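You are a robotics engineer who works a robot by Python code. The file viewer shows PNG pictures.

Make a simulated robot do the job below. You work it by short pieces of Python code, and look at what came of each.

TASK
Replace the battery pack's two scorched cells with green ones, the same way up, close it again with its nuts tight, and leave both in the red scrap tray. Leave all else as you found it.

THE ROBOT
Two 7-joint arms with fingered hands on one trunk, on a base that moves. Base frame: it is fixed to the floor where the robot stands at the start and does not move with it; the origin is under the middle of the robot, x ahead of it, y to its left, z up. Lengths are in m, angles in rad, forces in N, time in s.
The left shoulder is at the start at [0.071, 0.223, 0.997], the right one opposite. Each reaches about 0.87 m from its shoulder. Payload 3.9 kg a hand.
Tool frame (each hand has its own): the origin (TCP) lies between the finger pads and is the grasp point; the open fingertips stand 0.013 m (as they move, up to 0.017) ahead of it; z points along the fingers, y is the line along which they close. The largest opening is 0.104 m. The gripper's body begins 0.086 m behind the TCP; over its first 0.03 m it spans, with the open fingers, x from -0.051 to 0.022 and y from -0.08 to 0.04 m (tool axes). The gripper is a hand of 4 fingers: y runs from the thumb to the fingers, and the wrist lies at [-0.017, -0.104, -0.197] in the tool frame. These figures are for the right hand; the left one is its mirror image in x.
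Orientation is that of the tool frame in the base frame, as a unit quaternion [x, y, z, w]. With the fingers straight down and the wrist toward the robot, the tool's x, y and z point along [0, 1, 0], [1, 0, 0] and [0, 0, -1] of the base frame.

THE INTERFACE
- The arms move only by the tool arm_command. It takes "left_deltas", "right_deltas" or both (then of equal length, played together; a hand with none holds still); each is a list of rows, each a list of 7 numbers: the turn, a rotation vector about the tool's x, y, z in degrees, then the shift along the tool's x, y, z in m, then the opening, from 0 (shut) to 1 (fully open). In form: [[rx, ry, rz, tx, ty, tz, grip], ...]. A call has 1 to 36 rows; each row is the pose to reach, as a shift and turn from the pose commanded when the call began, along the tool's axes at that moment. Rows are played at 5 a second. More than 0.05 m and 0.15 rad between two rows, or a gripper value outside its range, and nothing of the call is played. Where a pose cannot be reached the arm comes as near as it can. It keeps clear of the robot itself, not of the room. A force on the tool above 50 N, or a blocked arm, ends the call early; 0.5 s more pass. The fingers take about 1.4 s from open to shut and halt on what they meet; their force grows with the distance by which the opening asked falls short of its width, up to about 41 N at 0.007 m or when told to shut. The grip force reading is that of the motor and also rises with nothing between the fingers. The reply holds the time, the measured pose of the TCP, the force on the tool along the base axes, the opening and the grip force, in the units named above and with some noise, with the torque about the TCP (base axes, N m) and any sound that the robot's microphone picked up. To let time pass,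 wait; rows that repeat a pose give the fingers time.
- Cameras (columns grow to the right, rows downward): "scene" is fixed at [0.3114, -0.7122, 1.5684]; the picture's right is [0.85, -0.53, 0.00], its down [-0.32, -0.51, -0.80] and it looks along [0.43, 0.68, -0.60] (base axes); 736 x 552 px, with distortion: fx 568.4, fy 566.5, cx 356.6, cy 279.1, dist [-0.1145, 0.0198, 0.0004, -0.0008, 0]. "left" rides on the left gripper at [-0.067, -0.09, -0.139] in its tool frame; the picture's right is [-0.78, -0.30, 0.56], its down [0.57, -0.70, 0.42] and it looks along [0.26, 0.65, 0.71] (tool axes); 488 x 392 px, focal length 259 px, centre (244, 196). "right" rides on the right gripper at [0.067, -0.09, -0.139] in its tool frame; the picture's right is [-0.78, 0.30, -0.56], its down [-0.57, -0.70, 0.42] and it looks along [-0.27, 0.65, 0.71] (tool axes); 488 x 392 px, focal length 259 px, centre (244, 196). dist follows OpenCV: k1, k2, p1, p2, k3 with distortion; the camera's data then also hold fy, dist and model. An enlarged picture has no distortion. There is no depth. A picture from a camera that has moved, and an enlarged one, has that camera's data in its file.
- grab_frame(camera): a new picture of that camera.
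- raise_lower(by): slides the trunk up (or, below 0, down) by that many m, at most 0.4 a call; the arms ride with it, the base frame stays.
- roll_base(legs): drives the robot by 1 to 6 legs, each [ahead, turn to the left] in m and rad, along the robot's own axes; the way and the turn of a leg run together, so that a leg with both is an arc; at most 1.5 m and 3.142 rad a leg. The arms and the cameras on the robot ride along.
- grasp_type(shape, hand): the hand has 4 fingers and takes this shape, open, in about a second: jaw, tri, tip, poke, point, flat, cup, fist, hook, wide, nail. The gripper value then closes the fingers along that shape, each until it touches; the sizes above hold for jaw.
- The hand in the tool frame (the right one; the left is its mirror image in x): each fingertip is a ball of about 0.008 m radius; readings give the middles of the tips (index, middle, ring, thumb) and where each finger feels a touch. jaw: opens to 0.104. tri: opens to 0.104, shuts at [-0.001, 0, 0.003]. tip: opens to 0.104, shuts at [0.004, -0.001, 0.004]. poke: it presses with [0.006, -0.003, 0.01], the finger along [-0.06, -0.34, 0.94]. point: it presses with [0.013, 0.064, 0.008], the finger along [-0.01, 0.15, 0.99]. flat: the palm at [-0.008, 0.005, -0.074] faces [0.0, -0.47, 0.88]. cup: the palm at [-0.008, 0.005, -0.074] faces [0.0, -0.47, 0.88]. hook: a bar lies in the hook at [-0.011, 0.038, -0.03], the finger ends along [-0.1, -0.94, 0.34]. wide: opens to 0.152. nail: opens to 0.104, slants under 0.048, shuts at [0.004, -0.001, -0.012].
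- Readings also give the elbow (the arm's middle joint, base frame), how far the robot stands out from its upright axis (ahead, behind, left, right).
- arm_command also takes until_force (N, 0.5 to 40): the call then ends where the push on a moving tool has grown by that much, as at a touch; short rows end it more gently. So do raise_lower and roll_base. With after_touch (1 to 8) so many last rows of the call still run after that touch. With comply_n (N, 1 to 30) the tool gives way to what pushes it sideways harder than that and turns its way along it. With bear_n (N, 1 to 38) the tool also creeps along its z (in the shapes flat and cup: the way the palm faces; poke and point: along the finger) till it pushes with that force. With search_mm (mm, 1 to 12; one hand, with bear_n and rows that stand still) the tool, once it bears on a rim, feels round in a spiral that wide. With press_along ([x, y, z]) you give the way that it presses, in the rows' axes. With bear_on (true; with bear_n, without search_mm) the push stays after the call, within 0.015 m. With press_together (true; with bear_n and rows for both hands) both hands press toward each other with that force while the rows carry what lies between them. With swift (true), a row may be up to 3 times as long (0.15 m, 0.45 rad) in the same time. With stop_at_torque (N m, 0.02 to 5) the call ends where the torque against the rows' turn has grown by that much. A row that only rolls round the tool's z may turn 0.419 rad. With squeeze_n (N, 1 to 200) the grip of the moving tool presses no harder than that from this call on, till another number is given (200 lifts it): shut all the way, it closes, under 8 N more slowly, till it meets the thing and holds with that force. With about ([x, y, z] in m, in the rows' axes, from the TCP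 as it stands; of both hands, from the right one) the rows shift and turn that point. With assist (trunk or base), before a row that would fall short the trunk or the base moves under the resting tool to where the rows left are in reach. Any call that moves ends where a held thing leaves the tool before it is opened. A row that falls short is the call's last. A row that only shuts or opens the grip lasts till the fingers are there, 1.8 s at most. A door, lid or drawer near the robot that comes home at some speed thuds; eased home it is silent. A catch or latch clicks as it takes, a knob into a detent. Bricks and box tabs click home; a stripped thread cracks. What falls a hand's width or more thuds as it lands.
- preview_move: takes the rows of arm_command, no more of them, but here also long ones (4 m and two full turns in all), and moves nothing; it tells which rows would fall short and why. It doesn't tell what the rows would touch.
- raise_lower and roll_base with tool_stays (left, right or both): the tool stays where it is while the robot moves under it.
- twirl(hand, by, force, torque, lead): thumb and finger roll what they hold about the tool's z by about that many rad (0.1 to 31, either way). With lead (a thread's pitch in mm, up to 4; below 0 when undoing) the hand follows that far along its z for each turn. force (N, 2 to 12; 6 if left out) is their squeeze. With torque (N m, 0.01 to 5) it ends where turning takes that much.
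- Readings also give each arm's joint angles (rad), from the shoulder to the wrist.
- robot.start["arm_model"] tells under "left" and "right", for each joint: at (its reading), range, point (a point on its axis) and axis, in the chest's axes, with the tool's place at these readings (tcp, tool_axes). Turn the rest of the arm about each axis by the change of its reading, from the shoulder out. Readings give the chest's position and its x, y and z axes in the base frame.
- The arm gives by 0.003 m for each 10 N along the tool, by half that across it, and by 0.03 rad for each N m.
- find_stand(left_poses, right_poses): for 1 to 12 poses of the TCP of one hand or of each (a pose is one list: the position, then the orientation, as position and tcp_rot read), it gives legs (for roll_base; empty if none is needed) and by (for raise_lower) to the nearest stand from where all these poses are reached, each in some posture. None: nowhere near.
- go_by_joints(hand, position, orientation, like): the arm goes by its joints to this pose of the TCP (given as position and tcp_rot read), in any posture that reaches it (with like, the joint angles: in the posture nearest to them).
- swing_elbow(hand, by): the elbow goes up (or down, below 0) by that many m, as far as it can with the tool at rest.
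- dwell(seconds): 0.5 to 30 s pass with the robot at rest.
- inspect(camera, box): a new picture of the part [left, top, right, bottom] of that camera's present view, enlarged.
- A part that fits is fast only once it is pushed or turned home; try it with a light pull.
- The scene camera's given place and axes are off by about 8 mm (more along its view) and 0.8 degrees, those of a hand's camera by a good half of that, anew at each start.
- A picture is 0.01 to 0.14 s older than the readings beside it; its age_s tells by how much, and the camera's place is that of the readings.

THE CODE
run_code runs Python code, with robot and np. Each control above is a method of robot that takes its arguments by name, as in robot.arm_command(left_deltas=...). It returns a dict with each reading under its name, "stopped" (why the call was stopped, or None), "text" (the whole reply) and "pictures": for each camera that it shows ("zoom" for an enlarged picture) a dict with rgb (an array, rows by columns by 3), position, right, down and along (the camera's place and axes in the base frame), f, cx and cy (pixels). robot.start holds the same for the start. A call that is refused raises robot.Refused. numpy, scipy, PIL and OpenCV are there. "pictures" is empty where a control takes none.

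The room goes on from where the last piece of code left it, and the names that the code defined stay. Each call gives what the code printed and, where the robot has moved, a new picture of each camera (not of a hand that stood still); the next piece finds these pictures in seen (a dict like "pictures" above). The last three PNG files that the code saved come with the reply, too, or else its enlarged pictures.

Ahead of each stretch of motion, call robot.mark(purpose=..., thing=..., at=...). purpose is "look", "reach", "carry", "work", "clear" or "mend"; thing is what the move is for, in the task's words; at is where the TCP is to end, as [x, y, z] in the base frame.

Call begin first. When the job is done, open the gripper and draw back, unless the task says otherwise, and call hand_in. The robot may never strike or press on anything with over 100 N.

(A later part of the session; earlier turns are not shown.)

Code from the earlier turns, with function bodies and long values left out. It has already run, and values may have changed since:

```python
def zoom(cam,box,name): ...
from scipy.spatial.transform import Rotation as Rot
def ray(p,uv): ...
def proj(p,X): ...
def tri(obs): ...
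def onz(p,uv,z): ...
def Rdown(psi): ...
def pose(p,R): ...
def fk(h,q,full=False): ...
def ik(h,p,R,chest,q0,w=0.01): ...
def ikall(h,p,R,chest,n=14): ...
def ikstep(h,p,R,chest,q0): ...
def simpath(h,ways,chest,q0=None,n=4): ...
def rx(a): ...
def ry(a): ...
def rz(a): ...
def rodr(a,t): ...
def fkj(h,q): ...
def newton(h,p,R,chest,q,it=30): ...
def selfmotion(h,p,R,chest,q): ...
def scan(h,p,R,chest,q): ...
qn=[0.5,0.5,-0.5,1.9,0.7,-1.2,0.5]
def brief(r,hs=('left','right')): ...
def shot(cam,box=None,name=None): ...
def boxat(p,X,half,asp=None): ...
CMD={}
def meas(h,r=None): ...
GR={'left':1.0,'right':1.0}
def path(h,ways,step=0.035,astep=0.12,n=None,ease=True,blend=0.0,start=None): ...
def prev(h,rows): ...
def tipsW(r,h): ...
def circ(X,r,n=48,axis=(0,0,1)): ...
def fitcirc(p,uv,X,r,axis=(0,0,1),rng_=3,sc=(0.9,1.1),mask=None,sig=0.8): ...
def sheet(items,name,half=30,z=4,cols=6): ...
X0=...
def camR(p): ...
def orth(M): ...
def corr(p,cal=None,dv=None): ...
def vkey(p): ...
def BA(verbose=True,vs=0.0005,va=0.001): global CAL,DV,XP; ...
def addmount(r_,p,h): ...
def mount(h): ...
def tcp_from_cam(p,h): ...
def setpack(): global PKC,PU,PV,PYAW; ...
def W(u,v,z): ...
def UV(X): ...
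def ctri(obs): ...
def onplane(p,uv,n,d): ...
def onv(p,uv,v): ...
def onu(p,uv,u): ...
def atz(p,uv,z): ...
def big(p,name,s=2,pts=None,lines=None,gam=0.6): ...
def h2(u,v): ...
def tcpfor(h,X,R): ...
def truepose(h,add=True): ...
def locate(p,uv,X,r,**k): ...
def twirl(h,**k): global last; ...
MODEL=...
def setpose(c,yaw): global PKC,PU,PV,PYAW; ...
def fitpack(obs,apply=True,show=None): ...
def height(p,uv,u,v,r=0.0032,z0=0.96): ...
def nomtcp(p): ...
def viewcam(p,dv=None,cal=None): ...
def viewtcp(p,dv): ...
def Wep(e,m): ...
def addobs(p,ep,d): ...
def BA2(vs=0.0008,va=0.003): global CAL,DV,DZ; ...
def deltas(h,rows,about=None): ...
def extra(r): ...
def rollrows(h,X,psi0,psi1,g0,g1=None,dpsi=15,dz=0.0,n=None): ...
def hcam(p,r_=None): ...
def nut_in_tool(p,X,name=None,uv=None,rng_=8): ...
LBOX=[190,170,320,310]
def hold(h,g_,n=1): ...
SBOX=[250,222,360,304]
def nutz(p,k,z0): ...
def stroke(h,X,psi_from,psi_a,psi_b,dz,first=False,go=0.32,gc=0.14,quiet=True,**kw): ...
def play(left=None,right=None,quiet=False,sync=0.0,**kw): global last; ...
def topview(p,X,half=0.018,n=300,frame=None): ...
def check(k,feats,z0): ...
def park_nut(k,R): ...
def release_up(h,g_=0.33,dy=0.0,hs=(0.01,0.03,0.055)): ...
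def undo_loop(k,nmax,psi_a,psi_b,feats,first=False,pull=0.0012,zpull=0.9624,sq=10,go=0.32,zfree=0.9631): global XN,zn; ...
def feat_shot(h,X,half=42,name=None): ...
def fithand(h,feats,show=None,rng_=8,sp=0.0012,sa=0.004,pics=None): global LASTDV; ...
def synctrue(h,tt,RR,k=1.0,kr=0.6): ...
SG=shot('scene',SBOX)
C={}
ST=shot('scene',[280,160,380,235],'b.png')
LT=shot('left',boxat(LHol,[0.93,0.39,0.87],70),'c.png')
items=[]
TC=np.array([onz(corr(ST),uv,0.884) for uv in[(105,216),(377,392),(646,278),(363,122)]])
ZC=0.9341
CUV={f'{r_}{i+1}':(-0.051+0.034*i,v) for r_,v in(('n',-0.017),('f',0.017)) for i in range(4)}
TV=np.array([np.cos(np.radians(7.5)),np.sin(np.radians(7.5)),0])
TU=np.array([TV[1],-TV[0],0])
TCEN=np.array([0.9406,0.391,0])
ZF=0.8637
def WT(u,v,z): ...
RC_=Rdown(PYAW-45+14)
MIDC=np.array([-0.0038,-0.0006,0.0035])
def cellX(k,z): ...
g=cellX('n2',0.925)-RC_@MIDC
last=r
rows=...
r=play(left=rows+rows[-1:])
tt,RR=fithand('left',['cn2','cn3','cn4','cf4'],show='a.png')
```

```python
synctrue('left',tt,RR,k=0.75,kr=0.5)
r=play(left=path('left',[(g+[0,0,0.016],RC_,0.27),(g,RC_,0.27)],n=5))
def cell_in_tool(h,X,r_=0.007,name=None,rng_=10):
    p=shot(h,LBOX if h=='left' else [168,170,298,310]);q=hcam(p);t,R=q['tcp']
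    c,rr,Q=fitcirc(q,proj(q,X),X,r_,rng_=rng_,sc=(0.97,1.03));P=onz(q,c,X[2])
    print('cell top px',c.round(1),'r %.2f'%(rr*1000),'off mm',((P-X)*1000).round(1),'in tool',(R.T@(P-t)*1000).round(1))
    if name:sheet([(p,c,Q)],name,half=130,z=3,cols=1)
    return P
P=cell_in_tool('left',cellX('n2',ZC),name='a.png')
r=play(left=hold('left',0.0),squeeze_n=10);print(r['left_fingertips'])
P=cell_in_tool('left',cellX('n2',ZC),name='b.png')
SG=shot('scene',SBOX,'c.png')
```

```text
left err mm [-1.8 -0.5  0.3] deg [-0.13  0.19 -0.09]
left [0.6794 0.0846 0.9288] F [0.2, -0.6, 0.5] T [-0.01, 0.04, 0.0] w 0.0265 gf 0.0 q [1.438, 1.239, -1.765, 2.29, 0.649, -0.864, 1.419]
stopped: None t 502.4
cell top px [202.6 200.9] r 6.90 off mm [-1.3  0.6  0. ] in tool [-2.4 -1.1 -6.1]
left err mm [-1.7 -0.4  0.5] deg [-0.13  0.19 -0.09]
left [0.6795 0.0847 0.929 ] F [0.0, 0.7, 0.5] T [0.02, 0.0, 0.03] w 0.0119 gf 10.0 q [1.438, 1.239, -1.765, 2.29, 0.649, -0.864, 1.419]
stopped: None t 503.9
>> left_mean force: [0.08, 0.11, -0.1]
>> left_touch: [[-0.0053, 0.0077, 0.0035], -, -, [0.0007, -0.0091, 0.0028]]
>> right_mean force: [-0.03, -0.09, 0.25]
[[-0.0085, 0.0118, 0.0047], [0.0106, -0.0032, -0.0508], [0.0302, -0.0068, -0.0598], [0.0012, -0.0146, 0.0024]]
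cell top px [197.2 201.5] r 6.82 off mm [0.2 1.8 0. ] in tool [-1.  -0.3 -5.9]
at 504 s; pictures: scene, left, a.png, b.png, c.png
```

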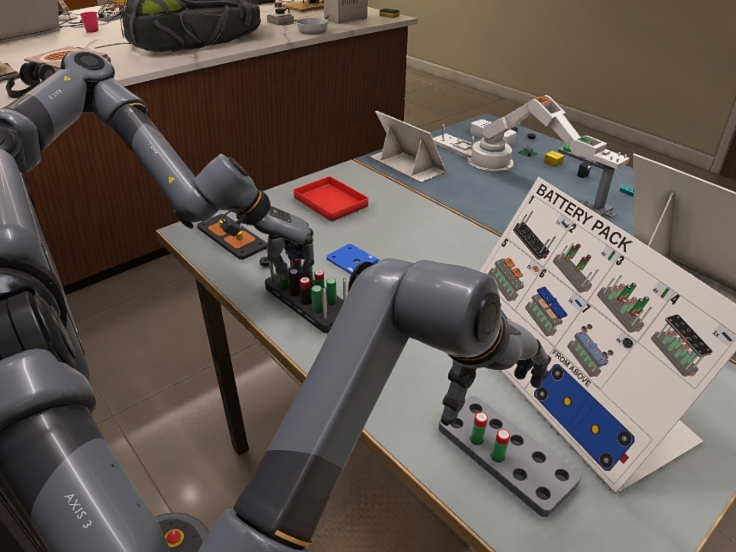

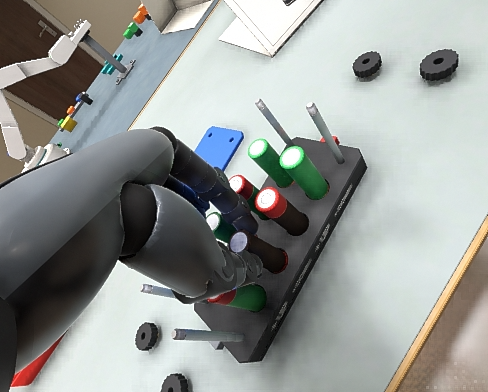

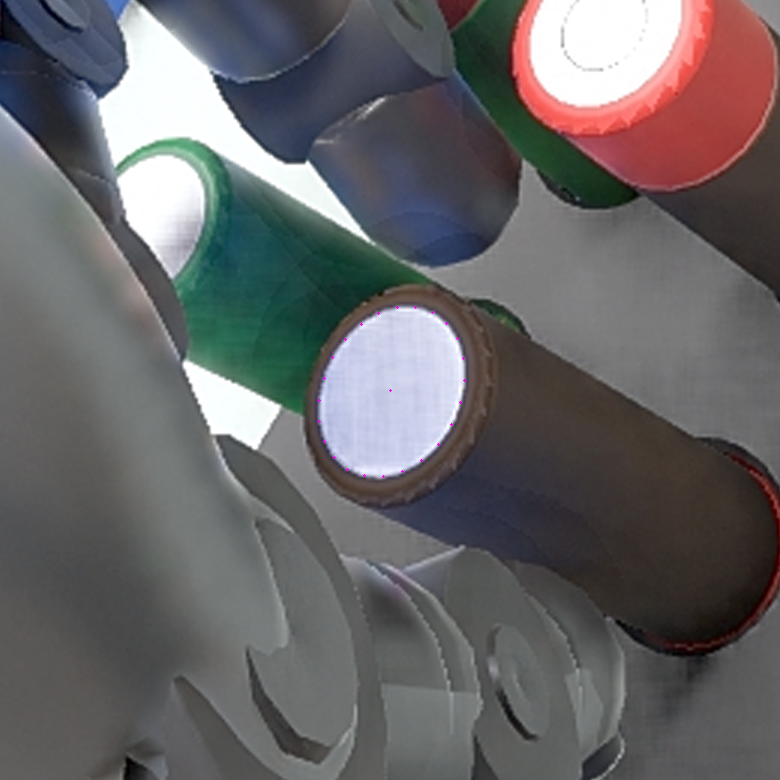

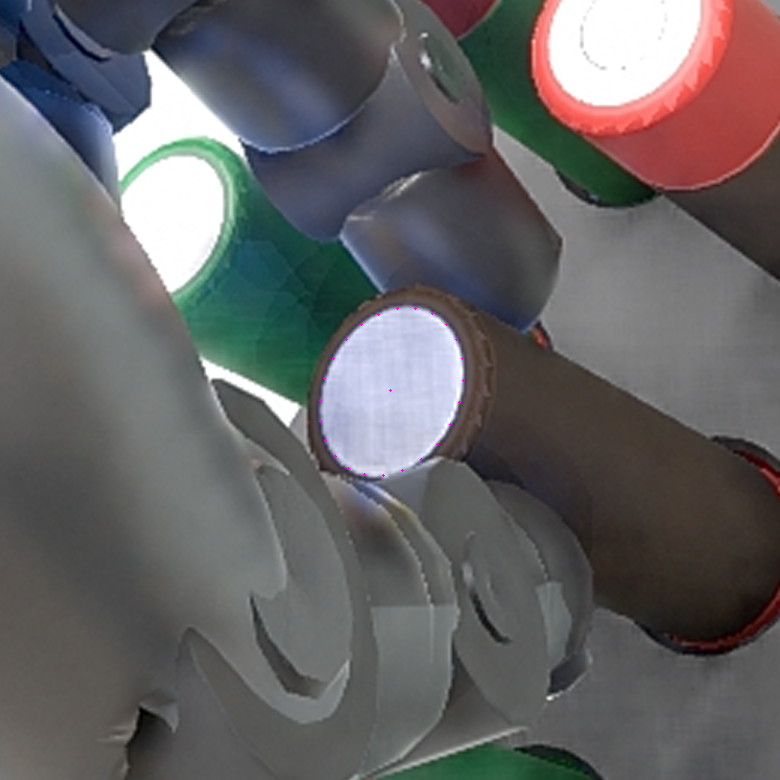

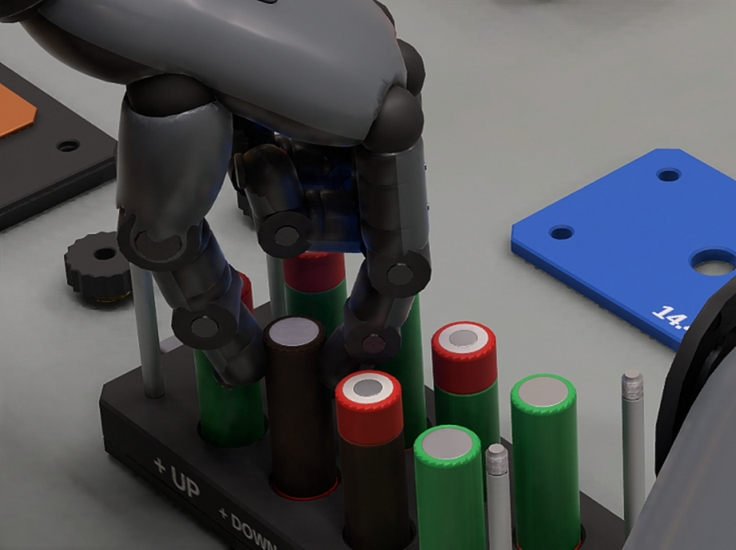

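```python
CMD['left']=(CMD['left'][0]+[-0.0008,-0.0003,0.0002],CMD['left'][1])
robot.mark(purpose='carry',thing='scorched cell',at=WT(0.055,0.010,0.877).tolist())
p0=CMD['left'][0]
r=play(left=path('left',[(p0+[0,0,0.02],RC_,None)],n=4),until_force=4)
P=cell_in_tool('left',cellX('n2',ZC+0.02),name='b.png')
SG=shot('scene',SBOX,'c.png')
```

```text
left err mm [-1.1  1.4  1.6] deg [ 0.03  0.16 -0.09]
left [0.6793 0.0862 0.9503] F [0.0, -0.4, 0.6] T [0.05, 0.03, -0.02] w 0.0122 gf 9.7 q [1.477, 1.272, -1.742, 2.323, 0.717, -0.878, 1.386]
stopped: None t 505.2
>> left_touch: [[-0.005, 0.0082, 0.0039], -, -, [0.0003, -0.009, 0.0026]]
cell top px [197.2 200.3] r 6.81 off mm [1.1 3.7 0. ] in tool [-0.3  1.1 -4.3]
at 505 s; pictures: scene, left, b.png, c.png
```

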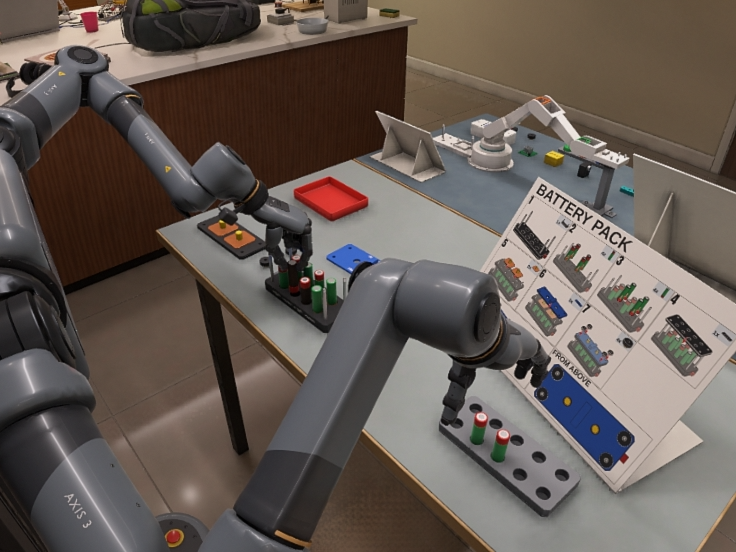

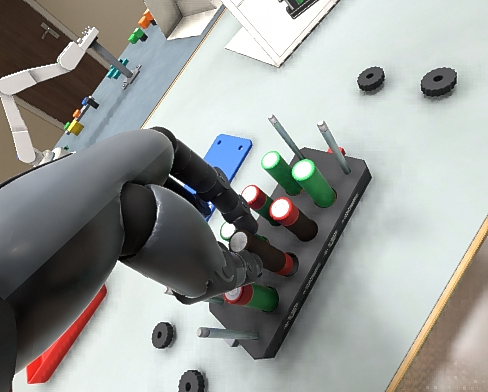

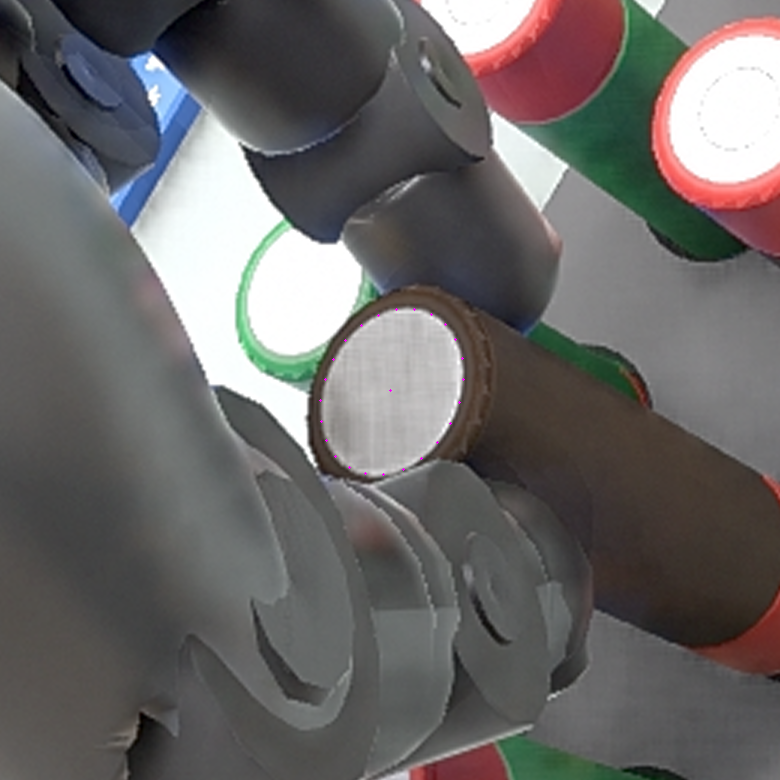

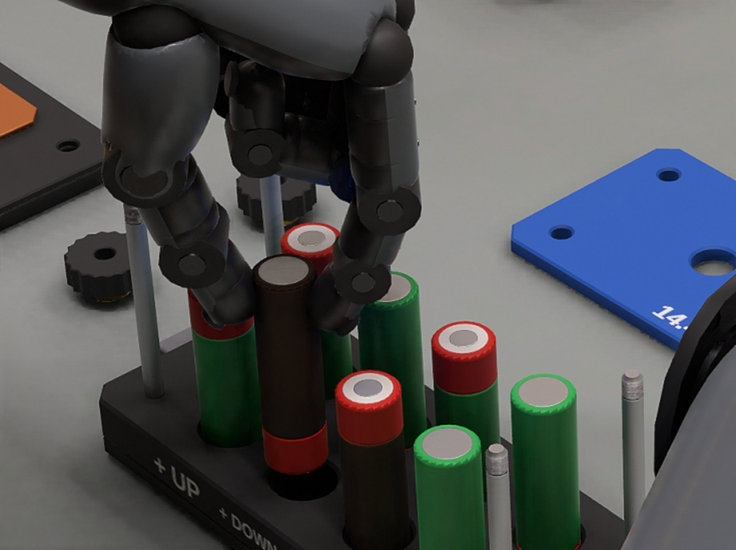

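```python
RT=Rot.from_rotvec(TV*np.radians(20)).as_matrix()@Rdown(26)
def arcpt(uB,v,th,L=0.056,side=1):
    a=np.radians(th);return WT(uB+side*(L*np.sin(a)-0.009*np.cos(a)),v,ZF+L*np.cos(a)+0.009*np.sin(a))
PIN=np.array([-0.0023,-0.0005,0.0035])
def to_tray(uB,v):
    p0,R0=CMD['left'];s=arcpt(uB,v,20)-RT@PIN
    rows=path('left',[([p0[0],p0[1],1.012],R0,None),([p0[0]+0.03,p0[1]+0.025,1.03],R0,None),([s[0]-0.04,s[1]-0.04,0.985],RT,None),(s+[0,0,0.03],RT,None),(s+[0,0,0.003],RT,None)],step=0.03,blend=0.7)
    return rows
rows=to_tray(-0.004,0.010)
arc=[(arcpt(-0.004+0.002*(th-20)/68,0.010,th)-RT@PIN,RT,0.0) for th in np.linspace(20,88,10)]
print(robot.preview_move(left_deltas=deltas('left',rows+arc))['text'])
r=play(left=rows,sync=0.3)
ST=shot('scene',[270,130,400,235],'a.png');LG=shot('left',[170,150,370,330],'b.png')
```

```text
every row is in reach
left fingertips at the last pose, as now bent (base frame): [[0.971, 0.34, 0.873], [0.953, 0.329, 0.936], [0.942, 0.342, 0.948], [0.942, 0.336, 0.874]]
left err mm [ 0.1 -1.6 -1. ] deg [ 0.07 -0.07 -0.2 ]
left [0.9511 0.385  0.9255] F [0.6, -1.0, -1.0] T [-0.01, 0.0, -0.03] w 0.0123 gf 9.4 q [1.422, 0.785, -1.824, 0.929, 1.018, -0.951, 1.175]
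stopped: None t 509.6
>> left_touch: [[-0.0058, 0.0074, 0.0037], -, -, [-0.0013, -0.0087, 0.0034]]
at 510 s; pictures: scene, left, a.png, b.png
```

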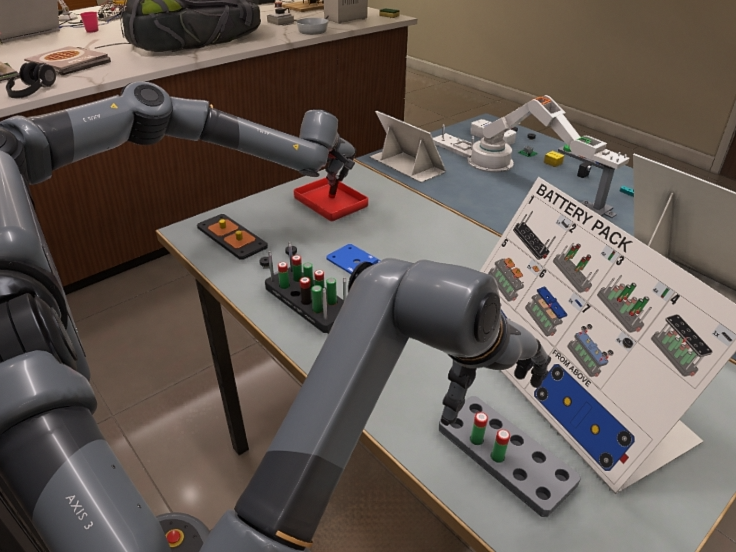

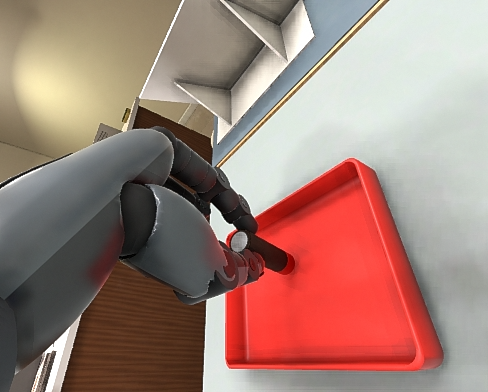

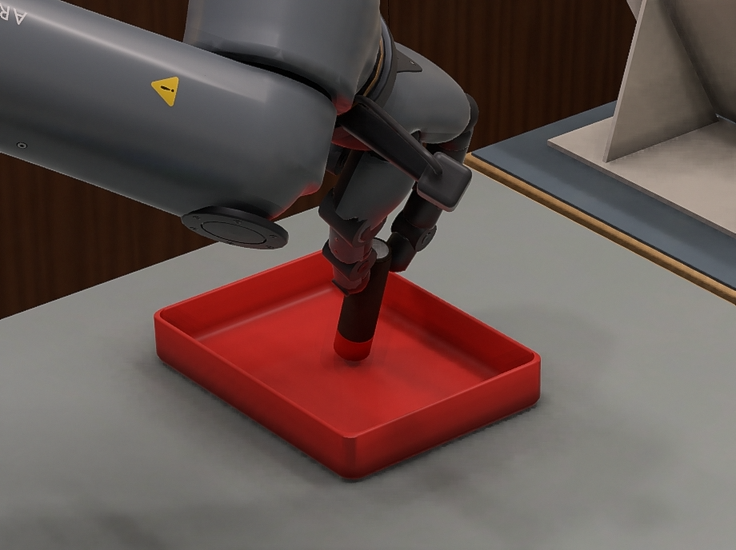

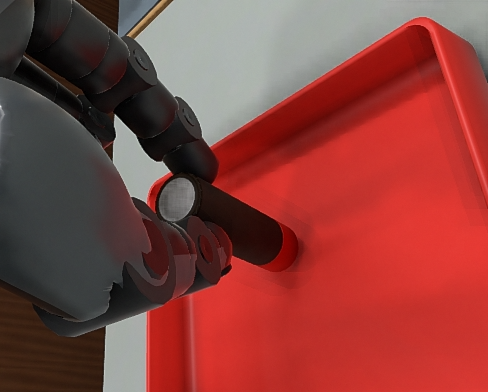

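```python
r=play(left=arc,squeeze_n=5,until_force=6);print(r['left_fingertips'])
ST=shot('scene',[270,130,400,235],'a.png');LG=shot('left',[170,150,370,330],'b.png')
```

```text
left err mm [-0.5 -0.4  0.4] deg [ 0.07 -0.07 -0.2 ]
left [0.9566 0.3397 0.8791] F [-0.6, 0.1, 0.2] T [0.02, -0.05, 0.01] w 0.0063 gf 0.1 q [1.363, 0.62, -1.845, 0.794, 1.0, -0.939, 1.243]
stopped: None t 513.1
[[-0.0069, 0.0053, 0.0024], [0.011, -0.0016, -0.0563], [0.0293, -0.0047, -0.0636], [-0.0008, -0.0093, 0.0022]]
at 513 s; pictures: scene, left, a.png, b.png
```

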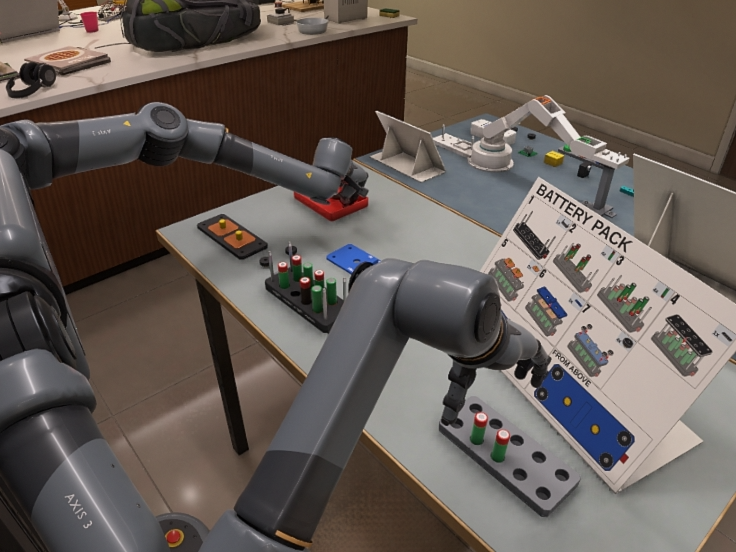

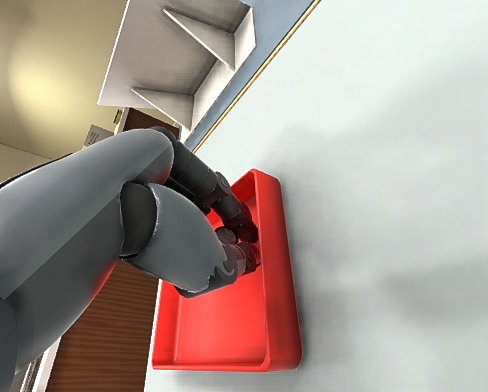

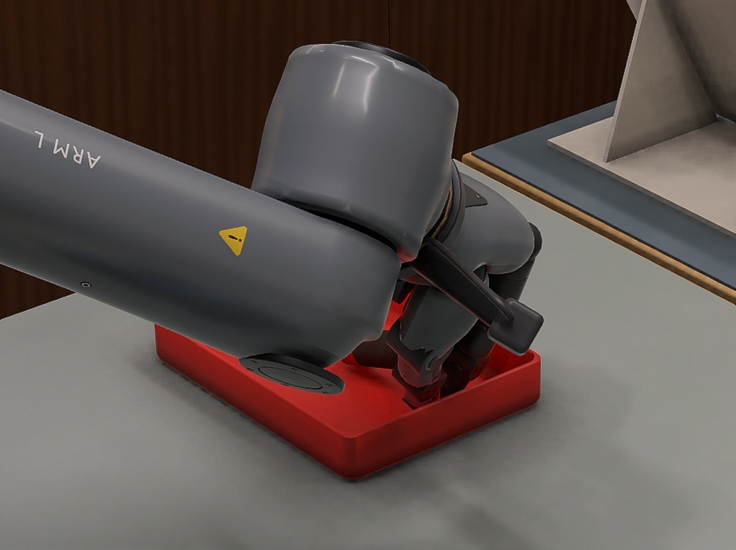

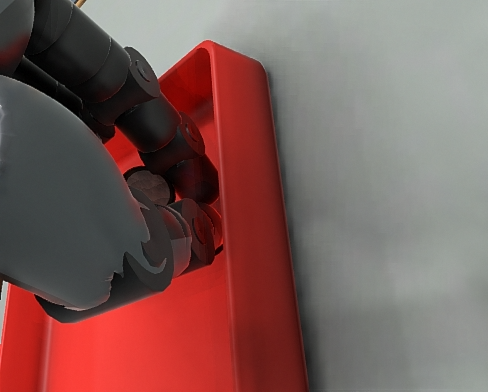

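```python
p0,R0=CMD['left']
robot.mark(purpose='clear',thing='scorched cell',at=(p0+[0,0,0.07]).tolist())
r=play(left=path('left',[(p0+[0,-0.003,0.03],R0,0.02),(p0+[-0.02,-0.015,0.085],Rdown(20),0.15)],step=0.025,blend=0.5),quiet=True,squeeze_n=10)
LG=shot('left',[190,150,370,330],'b.png')
g=cellX('n3',0.9235)-RC_@MIDC
robot.mark(purpose='reach',thing='scorched cell',at=g.tolist())
rows=path('left',[([0.85,0.24,1.0],Rdown(5),0.25),(g+[0.012,0.014,0.066],RC_,0.27),(g+[0,0,0.03],RC_,0.27)],step=0.035,blend=0.8)
r=play(left=rows+rows[-1:])
ST=shot('scene',[280,160,380,235],'a.png')
tt,RR=fithand('left',['cn3','cn4','cf4'])
SG=shot('scene',SBOX,'c.png')
```

```text
left err mm [-0.9  1.5 -0.5] deg [ 0.16 -0.03  0.17]
left [0.6865 0.0537 0.9565] F [0.3, -0.7, 0.2] T [0.03, 0.01, -0.01] w 0.0275 gf 0.2 q [1.496, 1.173, -1.684, 2.283, 0.771, -0.951, 1.403]
stopped: None t 518.1
true tcp [0.6871 0.0534 0.9564] - cmd mm [-0.3  1.2 -0.6] deg [ 0.08 -0.09 -0.1 ] - reading [ 0.6 -0.3 -0.1] res mm [ 0.14  0.02 -0.34  0.31  0.1  -0.4 ]
at 518 s; pictures: scene, left, b.png, a.png, c.png
```

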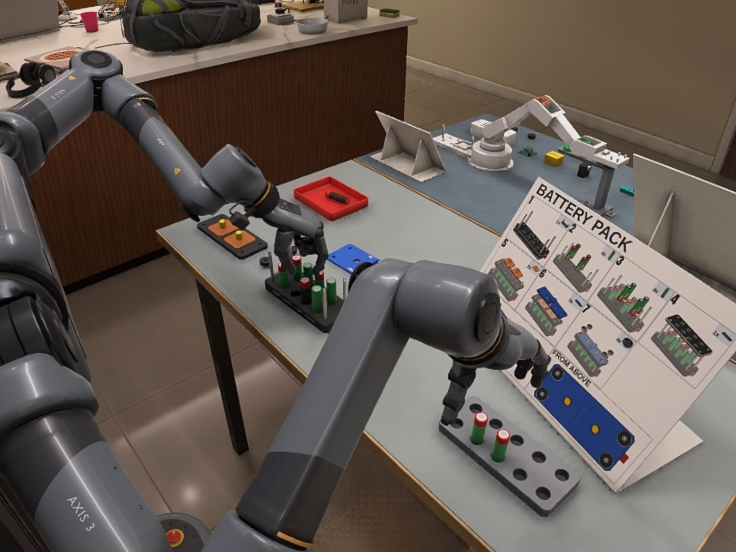

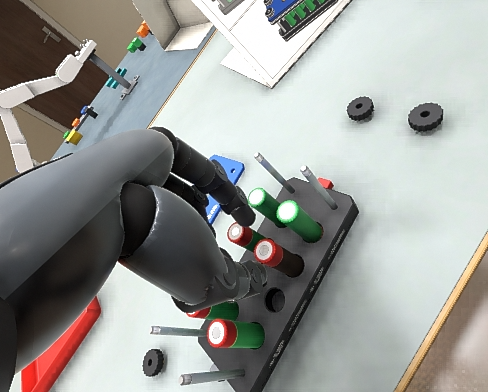

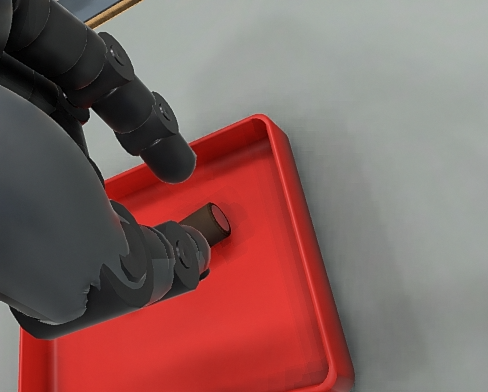

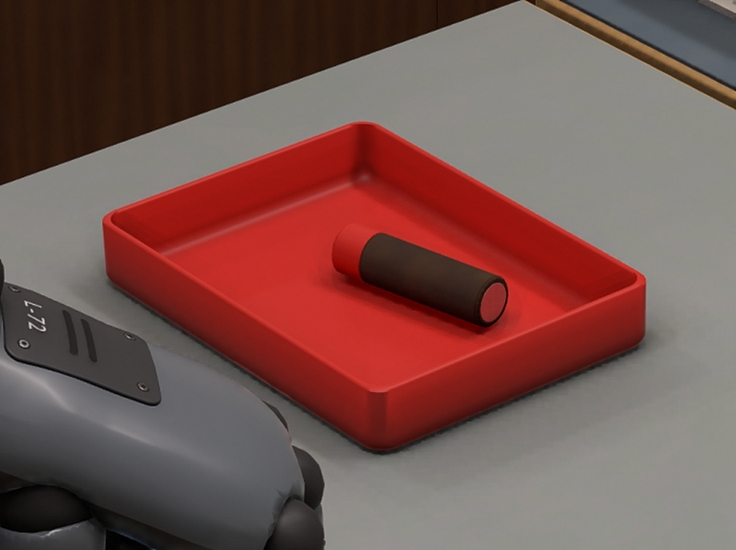

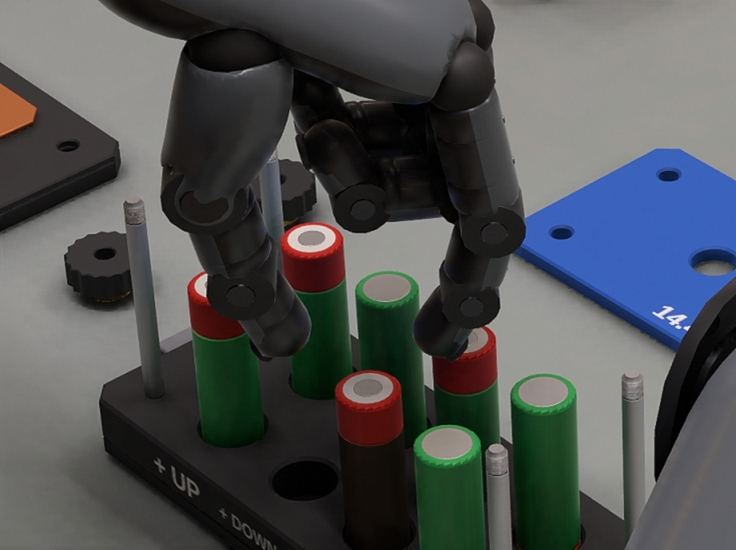

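```python
q=corr(SG);c,rr,Q=fitcirc(q,(304,479),W(-0.017,-0.017,0.883),0.0098,rng_=3);print('socket n2',UV(onz(q,c,0.883)),rr)
for uv in[(346,250),(493,301)]:X=onz(corr(ST),uv,ZF+0.009);print('cell1 in tray u,v',(X-TCEN)@TU,(X-TCEN)@TV)
synctrue('left',tt,RR,k=0.4,kr=0.3)
g=cellX('n3',0.922)-RC_@MIDC
r=play(left=path('left',[(g+[0,0,0.016],RC_,0.27),(g,RC_,0.27)],n=5))
P=cell_in_tool('left',cellX('n3',ZC),name='a.png')
```

```text
socket n2 [-0.0161 -0.0173  0.883 ] 0.009423180010321493
cell1 in tray u,v -0.0215199906415266 0.005395761610769448
cell1 in tray u,v 0.039711033730371166 0.021301376432589968
left err mm [-0.1 -0.9  0.8] deg [ 0.16 -0.03  0.17]
left [0.6873 0.0513 0.9263] F [1.0, 0.1, 0.0] T [-0.03, 0.0, -0.01] w 0.0275 gf 0.1 q [1.426, 1.131, -1.705, 2.244, 0.674, -0.935, 1.436]
stopped: None t 519.4
cell top px [201.9 194.9] r 6.92 off mm [-0.4 -0.4  0. ] in tool [-3.6 -0.8 -7.8]
at 519 s; pictures: scene, left, a.png
```

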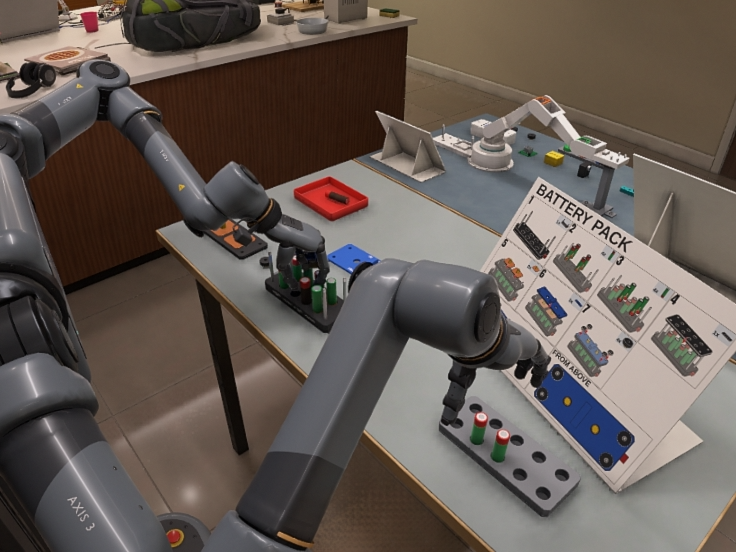

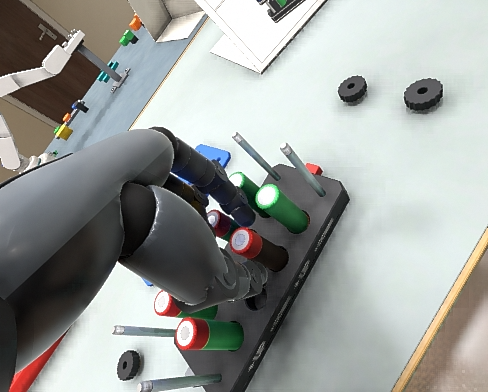

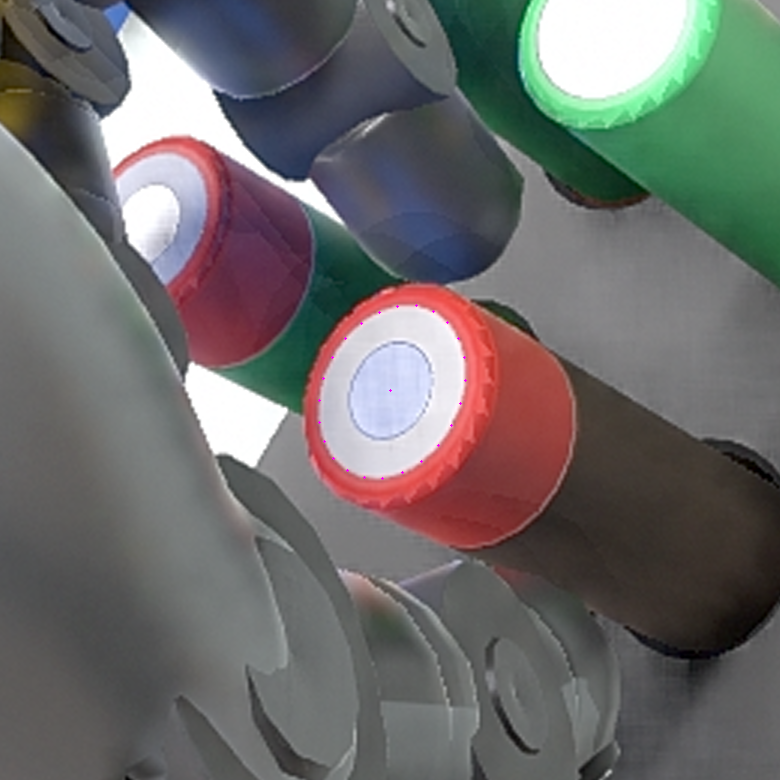

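```python
r=play(left=hold('left',0.0),squeeze_n=10,quiet=True)
P=cell_in_tool('left',cellX('n3',ZC))
RT2=Rot.from_rotvec(TV*np.radians(-18)).as_matrix()@Rdown(26);PIN=np.array([-0.0032,-0.0006,0.0035]);L2=0.0535
robot.mark(purpose='carry',thing='scorched cell',at=(arcpt(0.002,-0.014,88,L2,-1)-RT2@PIN).tolist())
p0=CMD['left'][0]
r=play(left=path('left',[(p0+[0,0,0.02],RC_,None)],n=4),until_force=4)
P=cell_in_tool('left',cellX('n3',ZC+0.02))
p0,R0=CMD['left'];s=arcpt(0.002,-0.014,18,L2,-1)-RT2@PIN
rows=path('left',[([p0[0],p0[1],1.012],R0,None),([p0[0]+0.03,p0[1]+0.025,1.03],R0,None),([s[0]-0.04,s[1]-0.04,0.985],RT2,None),(s+[0,0,0.03],RT2,None),(s+[0,0,0.003],RT2,None)],step=0.03,blend=0.7)
arc=[(arcpt(0.002,-0.014,th,L2,-1)-RT2@PIN,RT2,0.0) for th in np.linspace(18,87,10)]
t=robot.preview_move(left_deltas=deltas('left',rows+arc))['text'];print(t)
if 'every row' in t and not r['stopped']:
    r=play(left=rows,sync=0.3)
    ST=shot('scene',[270,130,400,235],'a.png');LG=shot('left',[170,150,370,330],'b.png')
```

```text
>> left_mean force: [0.02, -0.14, 0.22]
>> left_touch: [[-0.0055, 0.0074, 0.0047], -, -, [-0.0003, -0.0097, 0.0019]]
>> right_mean force: [-0.09, 0.1, 0.21]
cell top px [199.6 198.6] r 6.96 off mm [-0.5  0.7  0. ] in tool [-2.7 -1.3 -7.8]
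left err mm [ 0.9  0.  -0.3] deg [ 0.16 -0.03  0.17]
left [0.6883 0.0522 0.9452] F [0.4, -0.8, -0.9] T [0.0, 0.01, 0.0] w 0.0143 gf 4.5 q [1.494, 1.161, -1.703, 2.272, 0.747, -0.941, 1.419]
stopped: None t 521.9
>> left_touch: [[-0.006, 0.0078, 0.0038], -, -, [0.0001, -0.0105, 0.0034]]
cell top px [200.7 195.2] r 6.83 off mm [-0.1  0.7  0. ] in tool [-3.8 -1.4 -8.9]
every row is in reach
left fingertips at the last pose, as now bent (base frame): [[0.934, 0.441, 0.875], [0.908, 0.468, 0.926], [0.897, 0.486, 0.928], [0.904, 0.436, 0.876]]
left err mm [-0.1  1.1 -0.8] deg [-0.19 -0.22  0.03]
left [0.9249 0.4002 0.9219] F [0.5, 0.1, -0.3] T [0.0, -0.01, -0.01] w 0.0153 gf 4.4 q [1.311, 1.091, -1.566, 1.079, 1.587, -0.66, 0.894]
stopped: None t 526.2
>> left_touch: [[-0.0053, 0.0081, 0.0039], -, -, [-0.0003, -0.0099, 0.0023]]
at 526 s; pictures: scene, left, a.png, b.png
```

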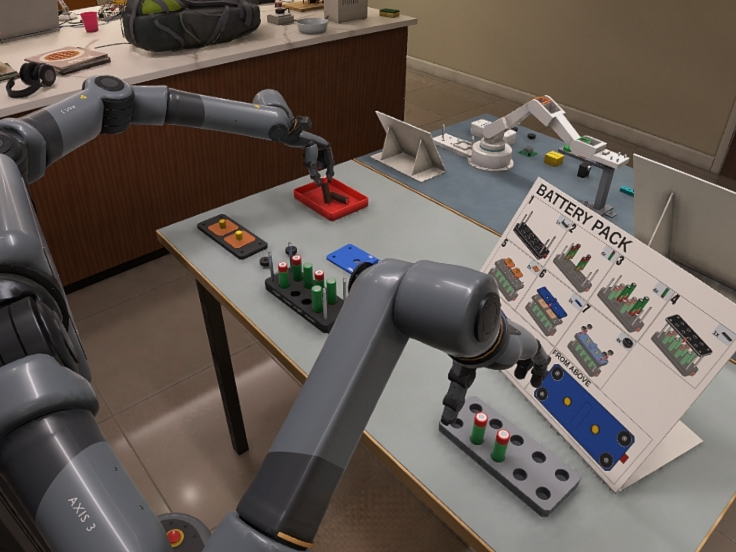

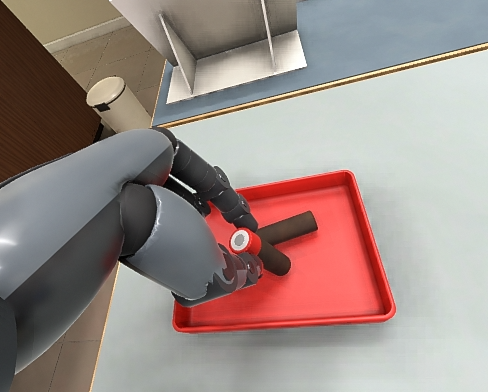

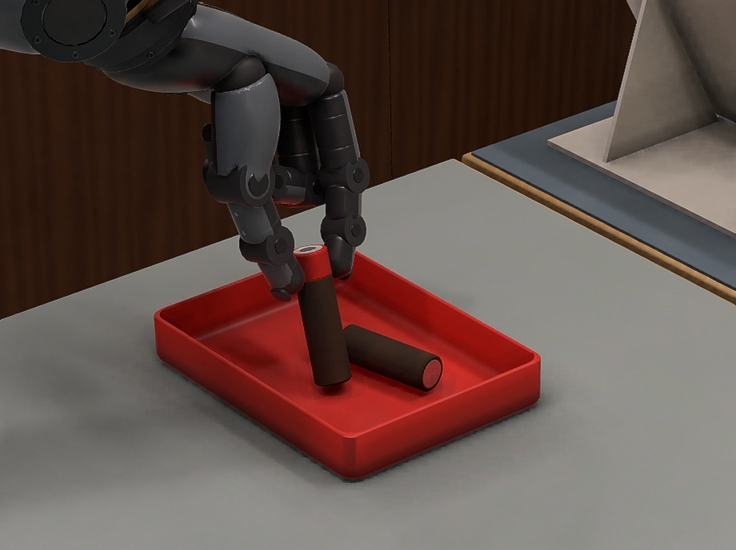

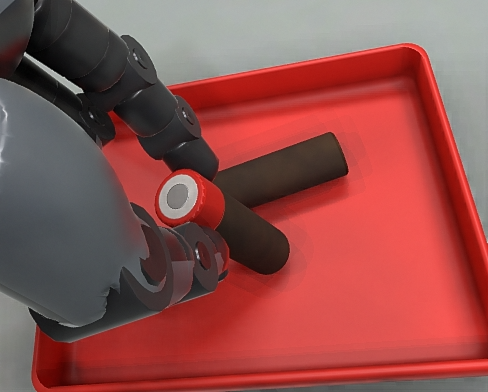

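```python
r=play(left=arc,until_force=6);print(r['left_fingertips'])
ST=shot('scene',[270,130,400,235],'a.png');LG=shot('left',[170,150,370,330],'b.png')
```

```text
left err mm [-0.3 -7.2 16.3] deg [-0.19 -0.22  0.03]
left [0.9188 0.4365 0.8941] F [0.1, 0.7, -0.1] T [-0.01, -0.02, -0.01] w 0.0046 gf 2.4 q [1.232, 1.045, -1.52, 0.932, 1.684, -0.627, 0.716]
stopped: stopped in row 9 (left hand): the held thing left the tool; the commanded pose is now the measured one t 529.1
>> stopped in row 9 (left hand): the held thing left the tool; the commanded pose is now the measured one
[[-0.0068, 0.0072, 0.0036], [0.0107, -0.0035, -0.0461], [0.0304, -0.0078, -0.0554], [-0.0001, -0.0131, 0.0039]]
at 529 s; pictures: scene, left, a.png, b.png
```

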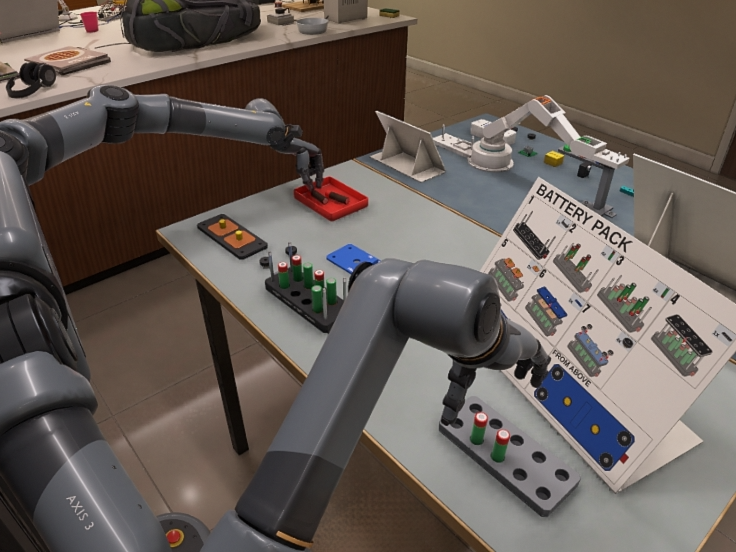

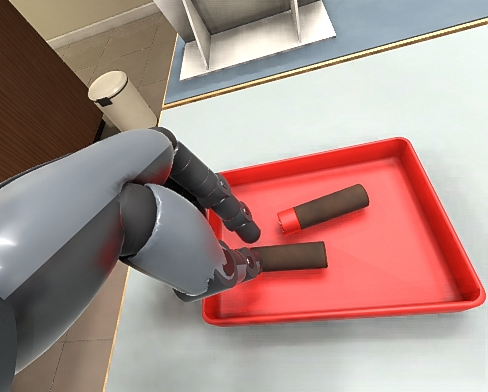

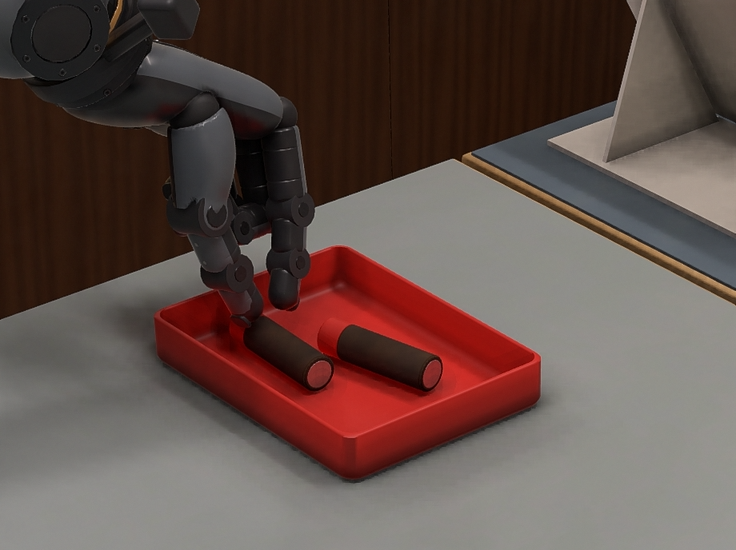

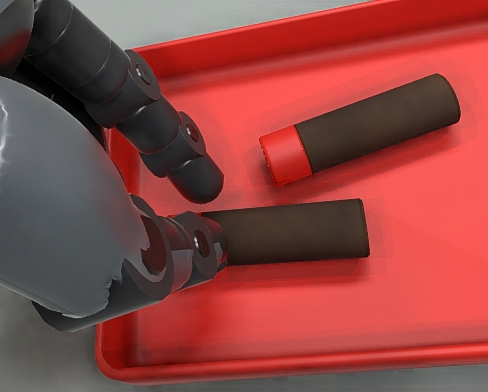

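```python
CMD['left']=(meas('left')[0],RT2);GR['left']=0.0
p0,R0=CMD['left']
robot.mark(purpose='clear',thing='scorched cell',at=(p0+[-0.04,-0.04,0.11]).tolist())
r=play(left=path('left',[(p0+[0,0,0.03],R0,0.05),(p0+[-0.04,-0.04,0.11],Rdown(10),0.6)],step=0.03,blend=0.6),sync=0.3)
ST=shot('scene',[280,160,380,235],'a.png')
HO=np.array([0.70,-0.03,1.10])      # middle of the cell at the hand-over
RHL=rx(-90)@Rdown(-30);RHR=rx(90)@Rdown(30)
M3={'left':np.array([0.001,-0.0005,0.0035]),'right':np.array([-0.001,-0.0005,0.0035])}
gR=HO+[0,-0.0225,0]-RHR@M3['right'];gL=HO+[0,0.0225,0]-RHL@M3['left']
print(gR,gL)
rowsL=path('left',[([0.78,0.27,1.08],rx(-40)@Rdown(-10),0.5),(gL+[0,0.10,0],RHL,0.36)],blend=1.0)
print(robot.preview_move(left_deltas=deltas('left',rowsL+[(gL,RHL,0.36)]))['text'])
RA_=Rdown(20);gA=np.r_[X0['cA'][:2],0.9201]-RA_@M3['right']
rowsR=path('right',[(gA+[0,0,0.07],RA_,0.4),(gA,RA_,0.3),(gA+[0,0,0.05],RA_,0.3),([0.72,-0.25,1.06],rx(35)@Rdown(25),None),(gR,RHR,None)],step=0.04,astep=0.14)
print(len(rowsR),robot.preview_move(right_deltas=deltas('right',rowsR))['text'])
CH=np.array(last['chest position']);scan('left',gL,RHL,CH,qn);scan('right',gR,RHR,CH,qn)
```

```text
left err mm [-0.7  2.1 -2.9] deg [-0.16 -0.01  0.14]
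left [0.8781 0.3986 1.0012] F [0.1, 0.0, 1.3] T [0.02, 0.04, 0.0] w 0.0582 gf 0.1 q [1.456, 1.335, -1.625, 1.484, 1.332, -0.78, 0.822]
stopped: None t 530.9
[ 0.6999 -0.056   1.1011] [ 0.6999 -0.004   1.1011]
every row is in reach
left fingertips at the last pose, as now bent (base frame): [[0.728, -0.007, 1.13], [0.702, 0.043, 1.091], [0.709, 0.051, 1.073], [0.665, -0.006, 1.083]]
18 every row is in reach
right fingertips at the last pose, as now bent (base frame): [[0.745, -0.053, 1.141], [0.757, -0.052, 1.122], [0.769, -0.056, 1.101], [0.648, -0.055, 1.071]]
   j6 -1 elbow z 0.91..1.33 best 0.73 [ 1.42  1.18 -1.84  1.78 -1.71 -0.9  -1.86] [0.46 0.42 1.23]
   j6 1 elbow z 0.91..1.33 best 0.73 [ 1.42  1.18 -1.84  1.78  1.43  0.9   1.28] [0.46 0.42 1.23]
   j6 -1 elbow z 0.91..1.32 best 0.72 [ 1.39  1.32 -1.83  1.79 -1.86 -0.94 -1.71] [ 0.43 -0.45  1.24]
   j6 1 elbow z 0.98..1.32 best 0.72 [ 1.39  1.32 -1.83  1.79  1.28  0.94  1.43] [ 0.43 -0.45  1.24]
at 531 s; pictures: scene, left, a.png
```

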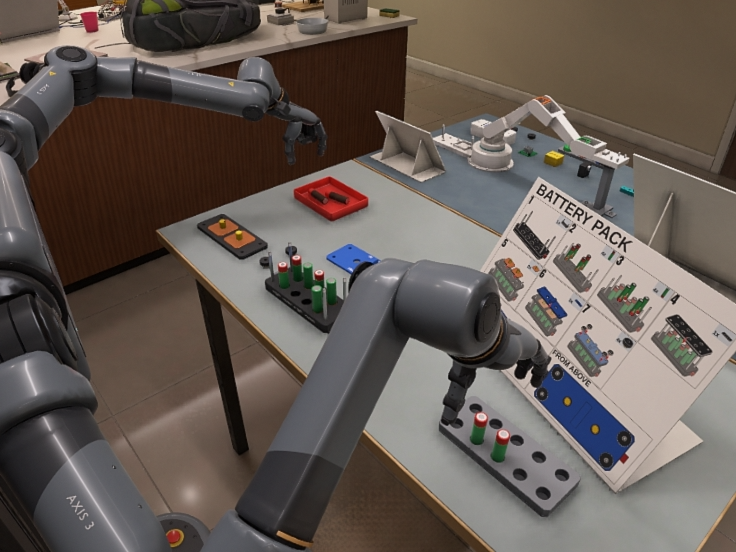

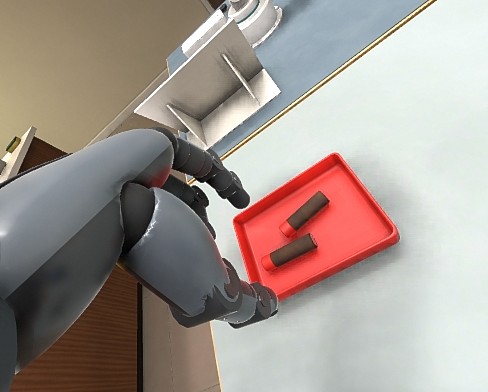

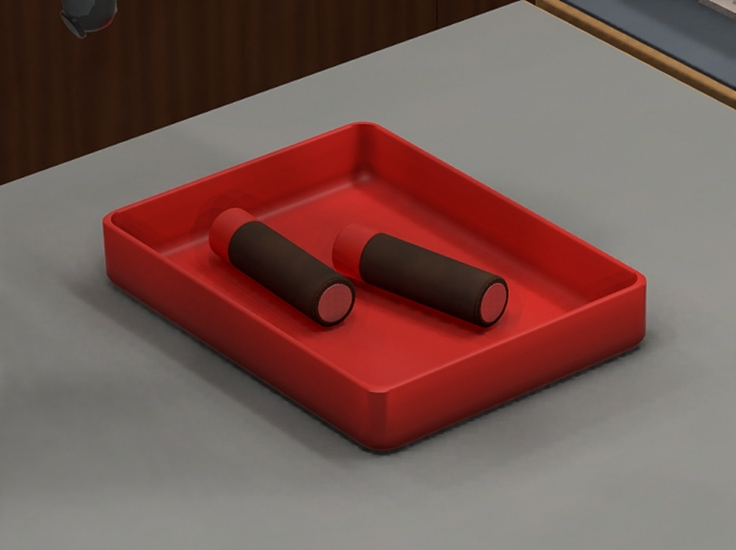

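```python
robot.mark(purpose='reach',thing='green cell',at=gA.tolist())
r=robot.grasp_type(shape='tri',hand='left');GR['left']=1.0
r=robot.grasp_type(shape='tri',hand='right');GR['right']=1.0;last=r
rowsL=path('left',[([0.78,0.27,1.08],rx(-40)@Rdown(-10),0.6),(gL+[0,0.10,0],RHL,0.36)],blend=1.0,astep=0.125)
rowsR=path('right',[(gA+[0,0,0.075],RA_,0.36),(gA+[0,0,0.033],RA_,0.31)],n=len(rowsL),blend=0.8)
r=play(left=rowsL,right=rowsR);print(r['right_fingertips'],r['left_elbow'],r['right_elbow'])
feats=[(X0['cA'],0.007),(X0['cB'],0.007),(X0['n1'],0.0098),(X0['f1'],0.0098)]
tt,RR=fithand('right',feats,show='a.png')
SK=shot('scene',[430,350,560,480],'b.png')
```

```text
left err mm [ 1.2 -0.9  0.1] deg [-0.25 -0.38  0.05]
right err mm [ 1.2  0.9 -2.5] deg [ 0.09 -0.07 -0.21]
left [0.7011 0.0951 1.1012] F [0.2, -0.6, 1.0] T [0.01, 0.0, 0.01] w 0.0363 gf 0.1 q [0.136, 0.859, -0.143, 2.016, 2.599, -0.485, -0.38]
right [ 0.7429 -0.3618  0.9541] F [-0.1, -0.4, 0.8] T [-0.02, 0.01, 0.0] w 0.0326 gf 0.1 q [0.209, 1.005, -0.042, 1.93, 1.058, -1.269, 0.068]
stopped: None t 536.3
[[0.0093, 0.0238, 0.0032], [-0.0108, 0.0247, 0.0037], [-0.0306, -0.0071, -0.0535], [0.0004, -0.0251, 0.0025]] [0.3032, 0.4384, 1.0079] [0.3179, -0.4628, 1.0471]
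true tcp [ 0.7426 -0.3612  0.9559] - cmd mm [ 0.9  1.4 -0.7] deg [-0.24  0.07  0.19] - reading [-0.3  0.6  1.8] res mm [-0.3   0.45  0.58 -0.45 -0.21 -0.15  0.12  0.16]
at 536 s; pictures: scene, right, left, a.png, b.png
```

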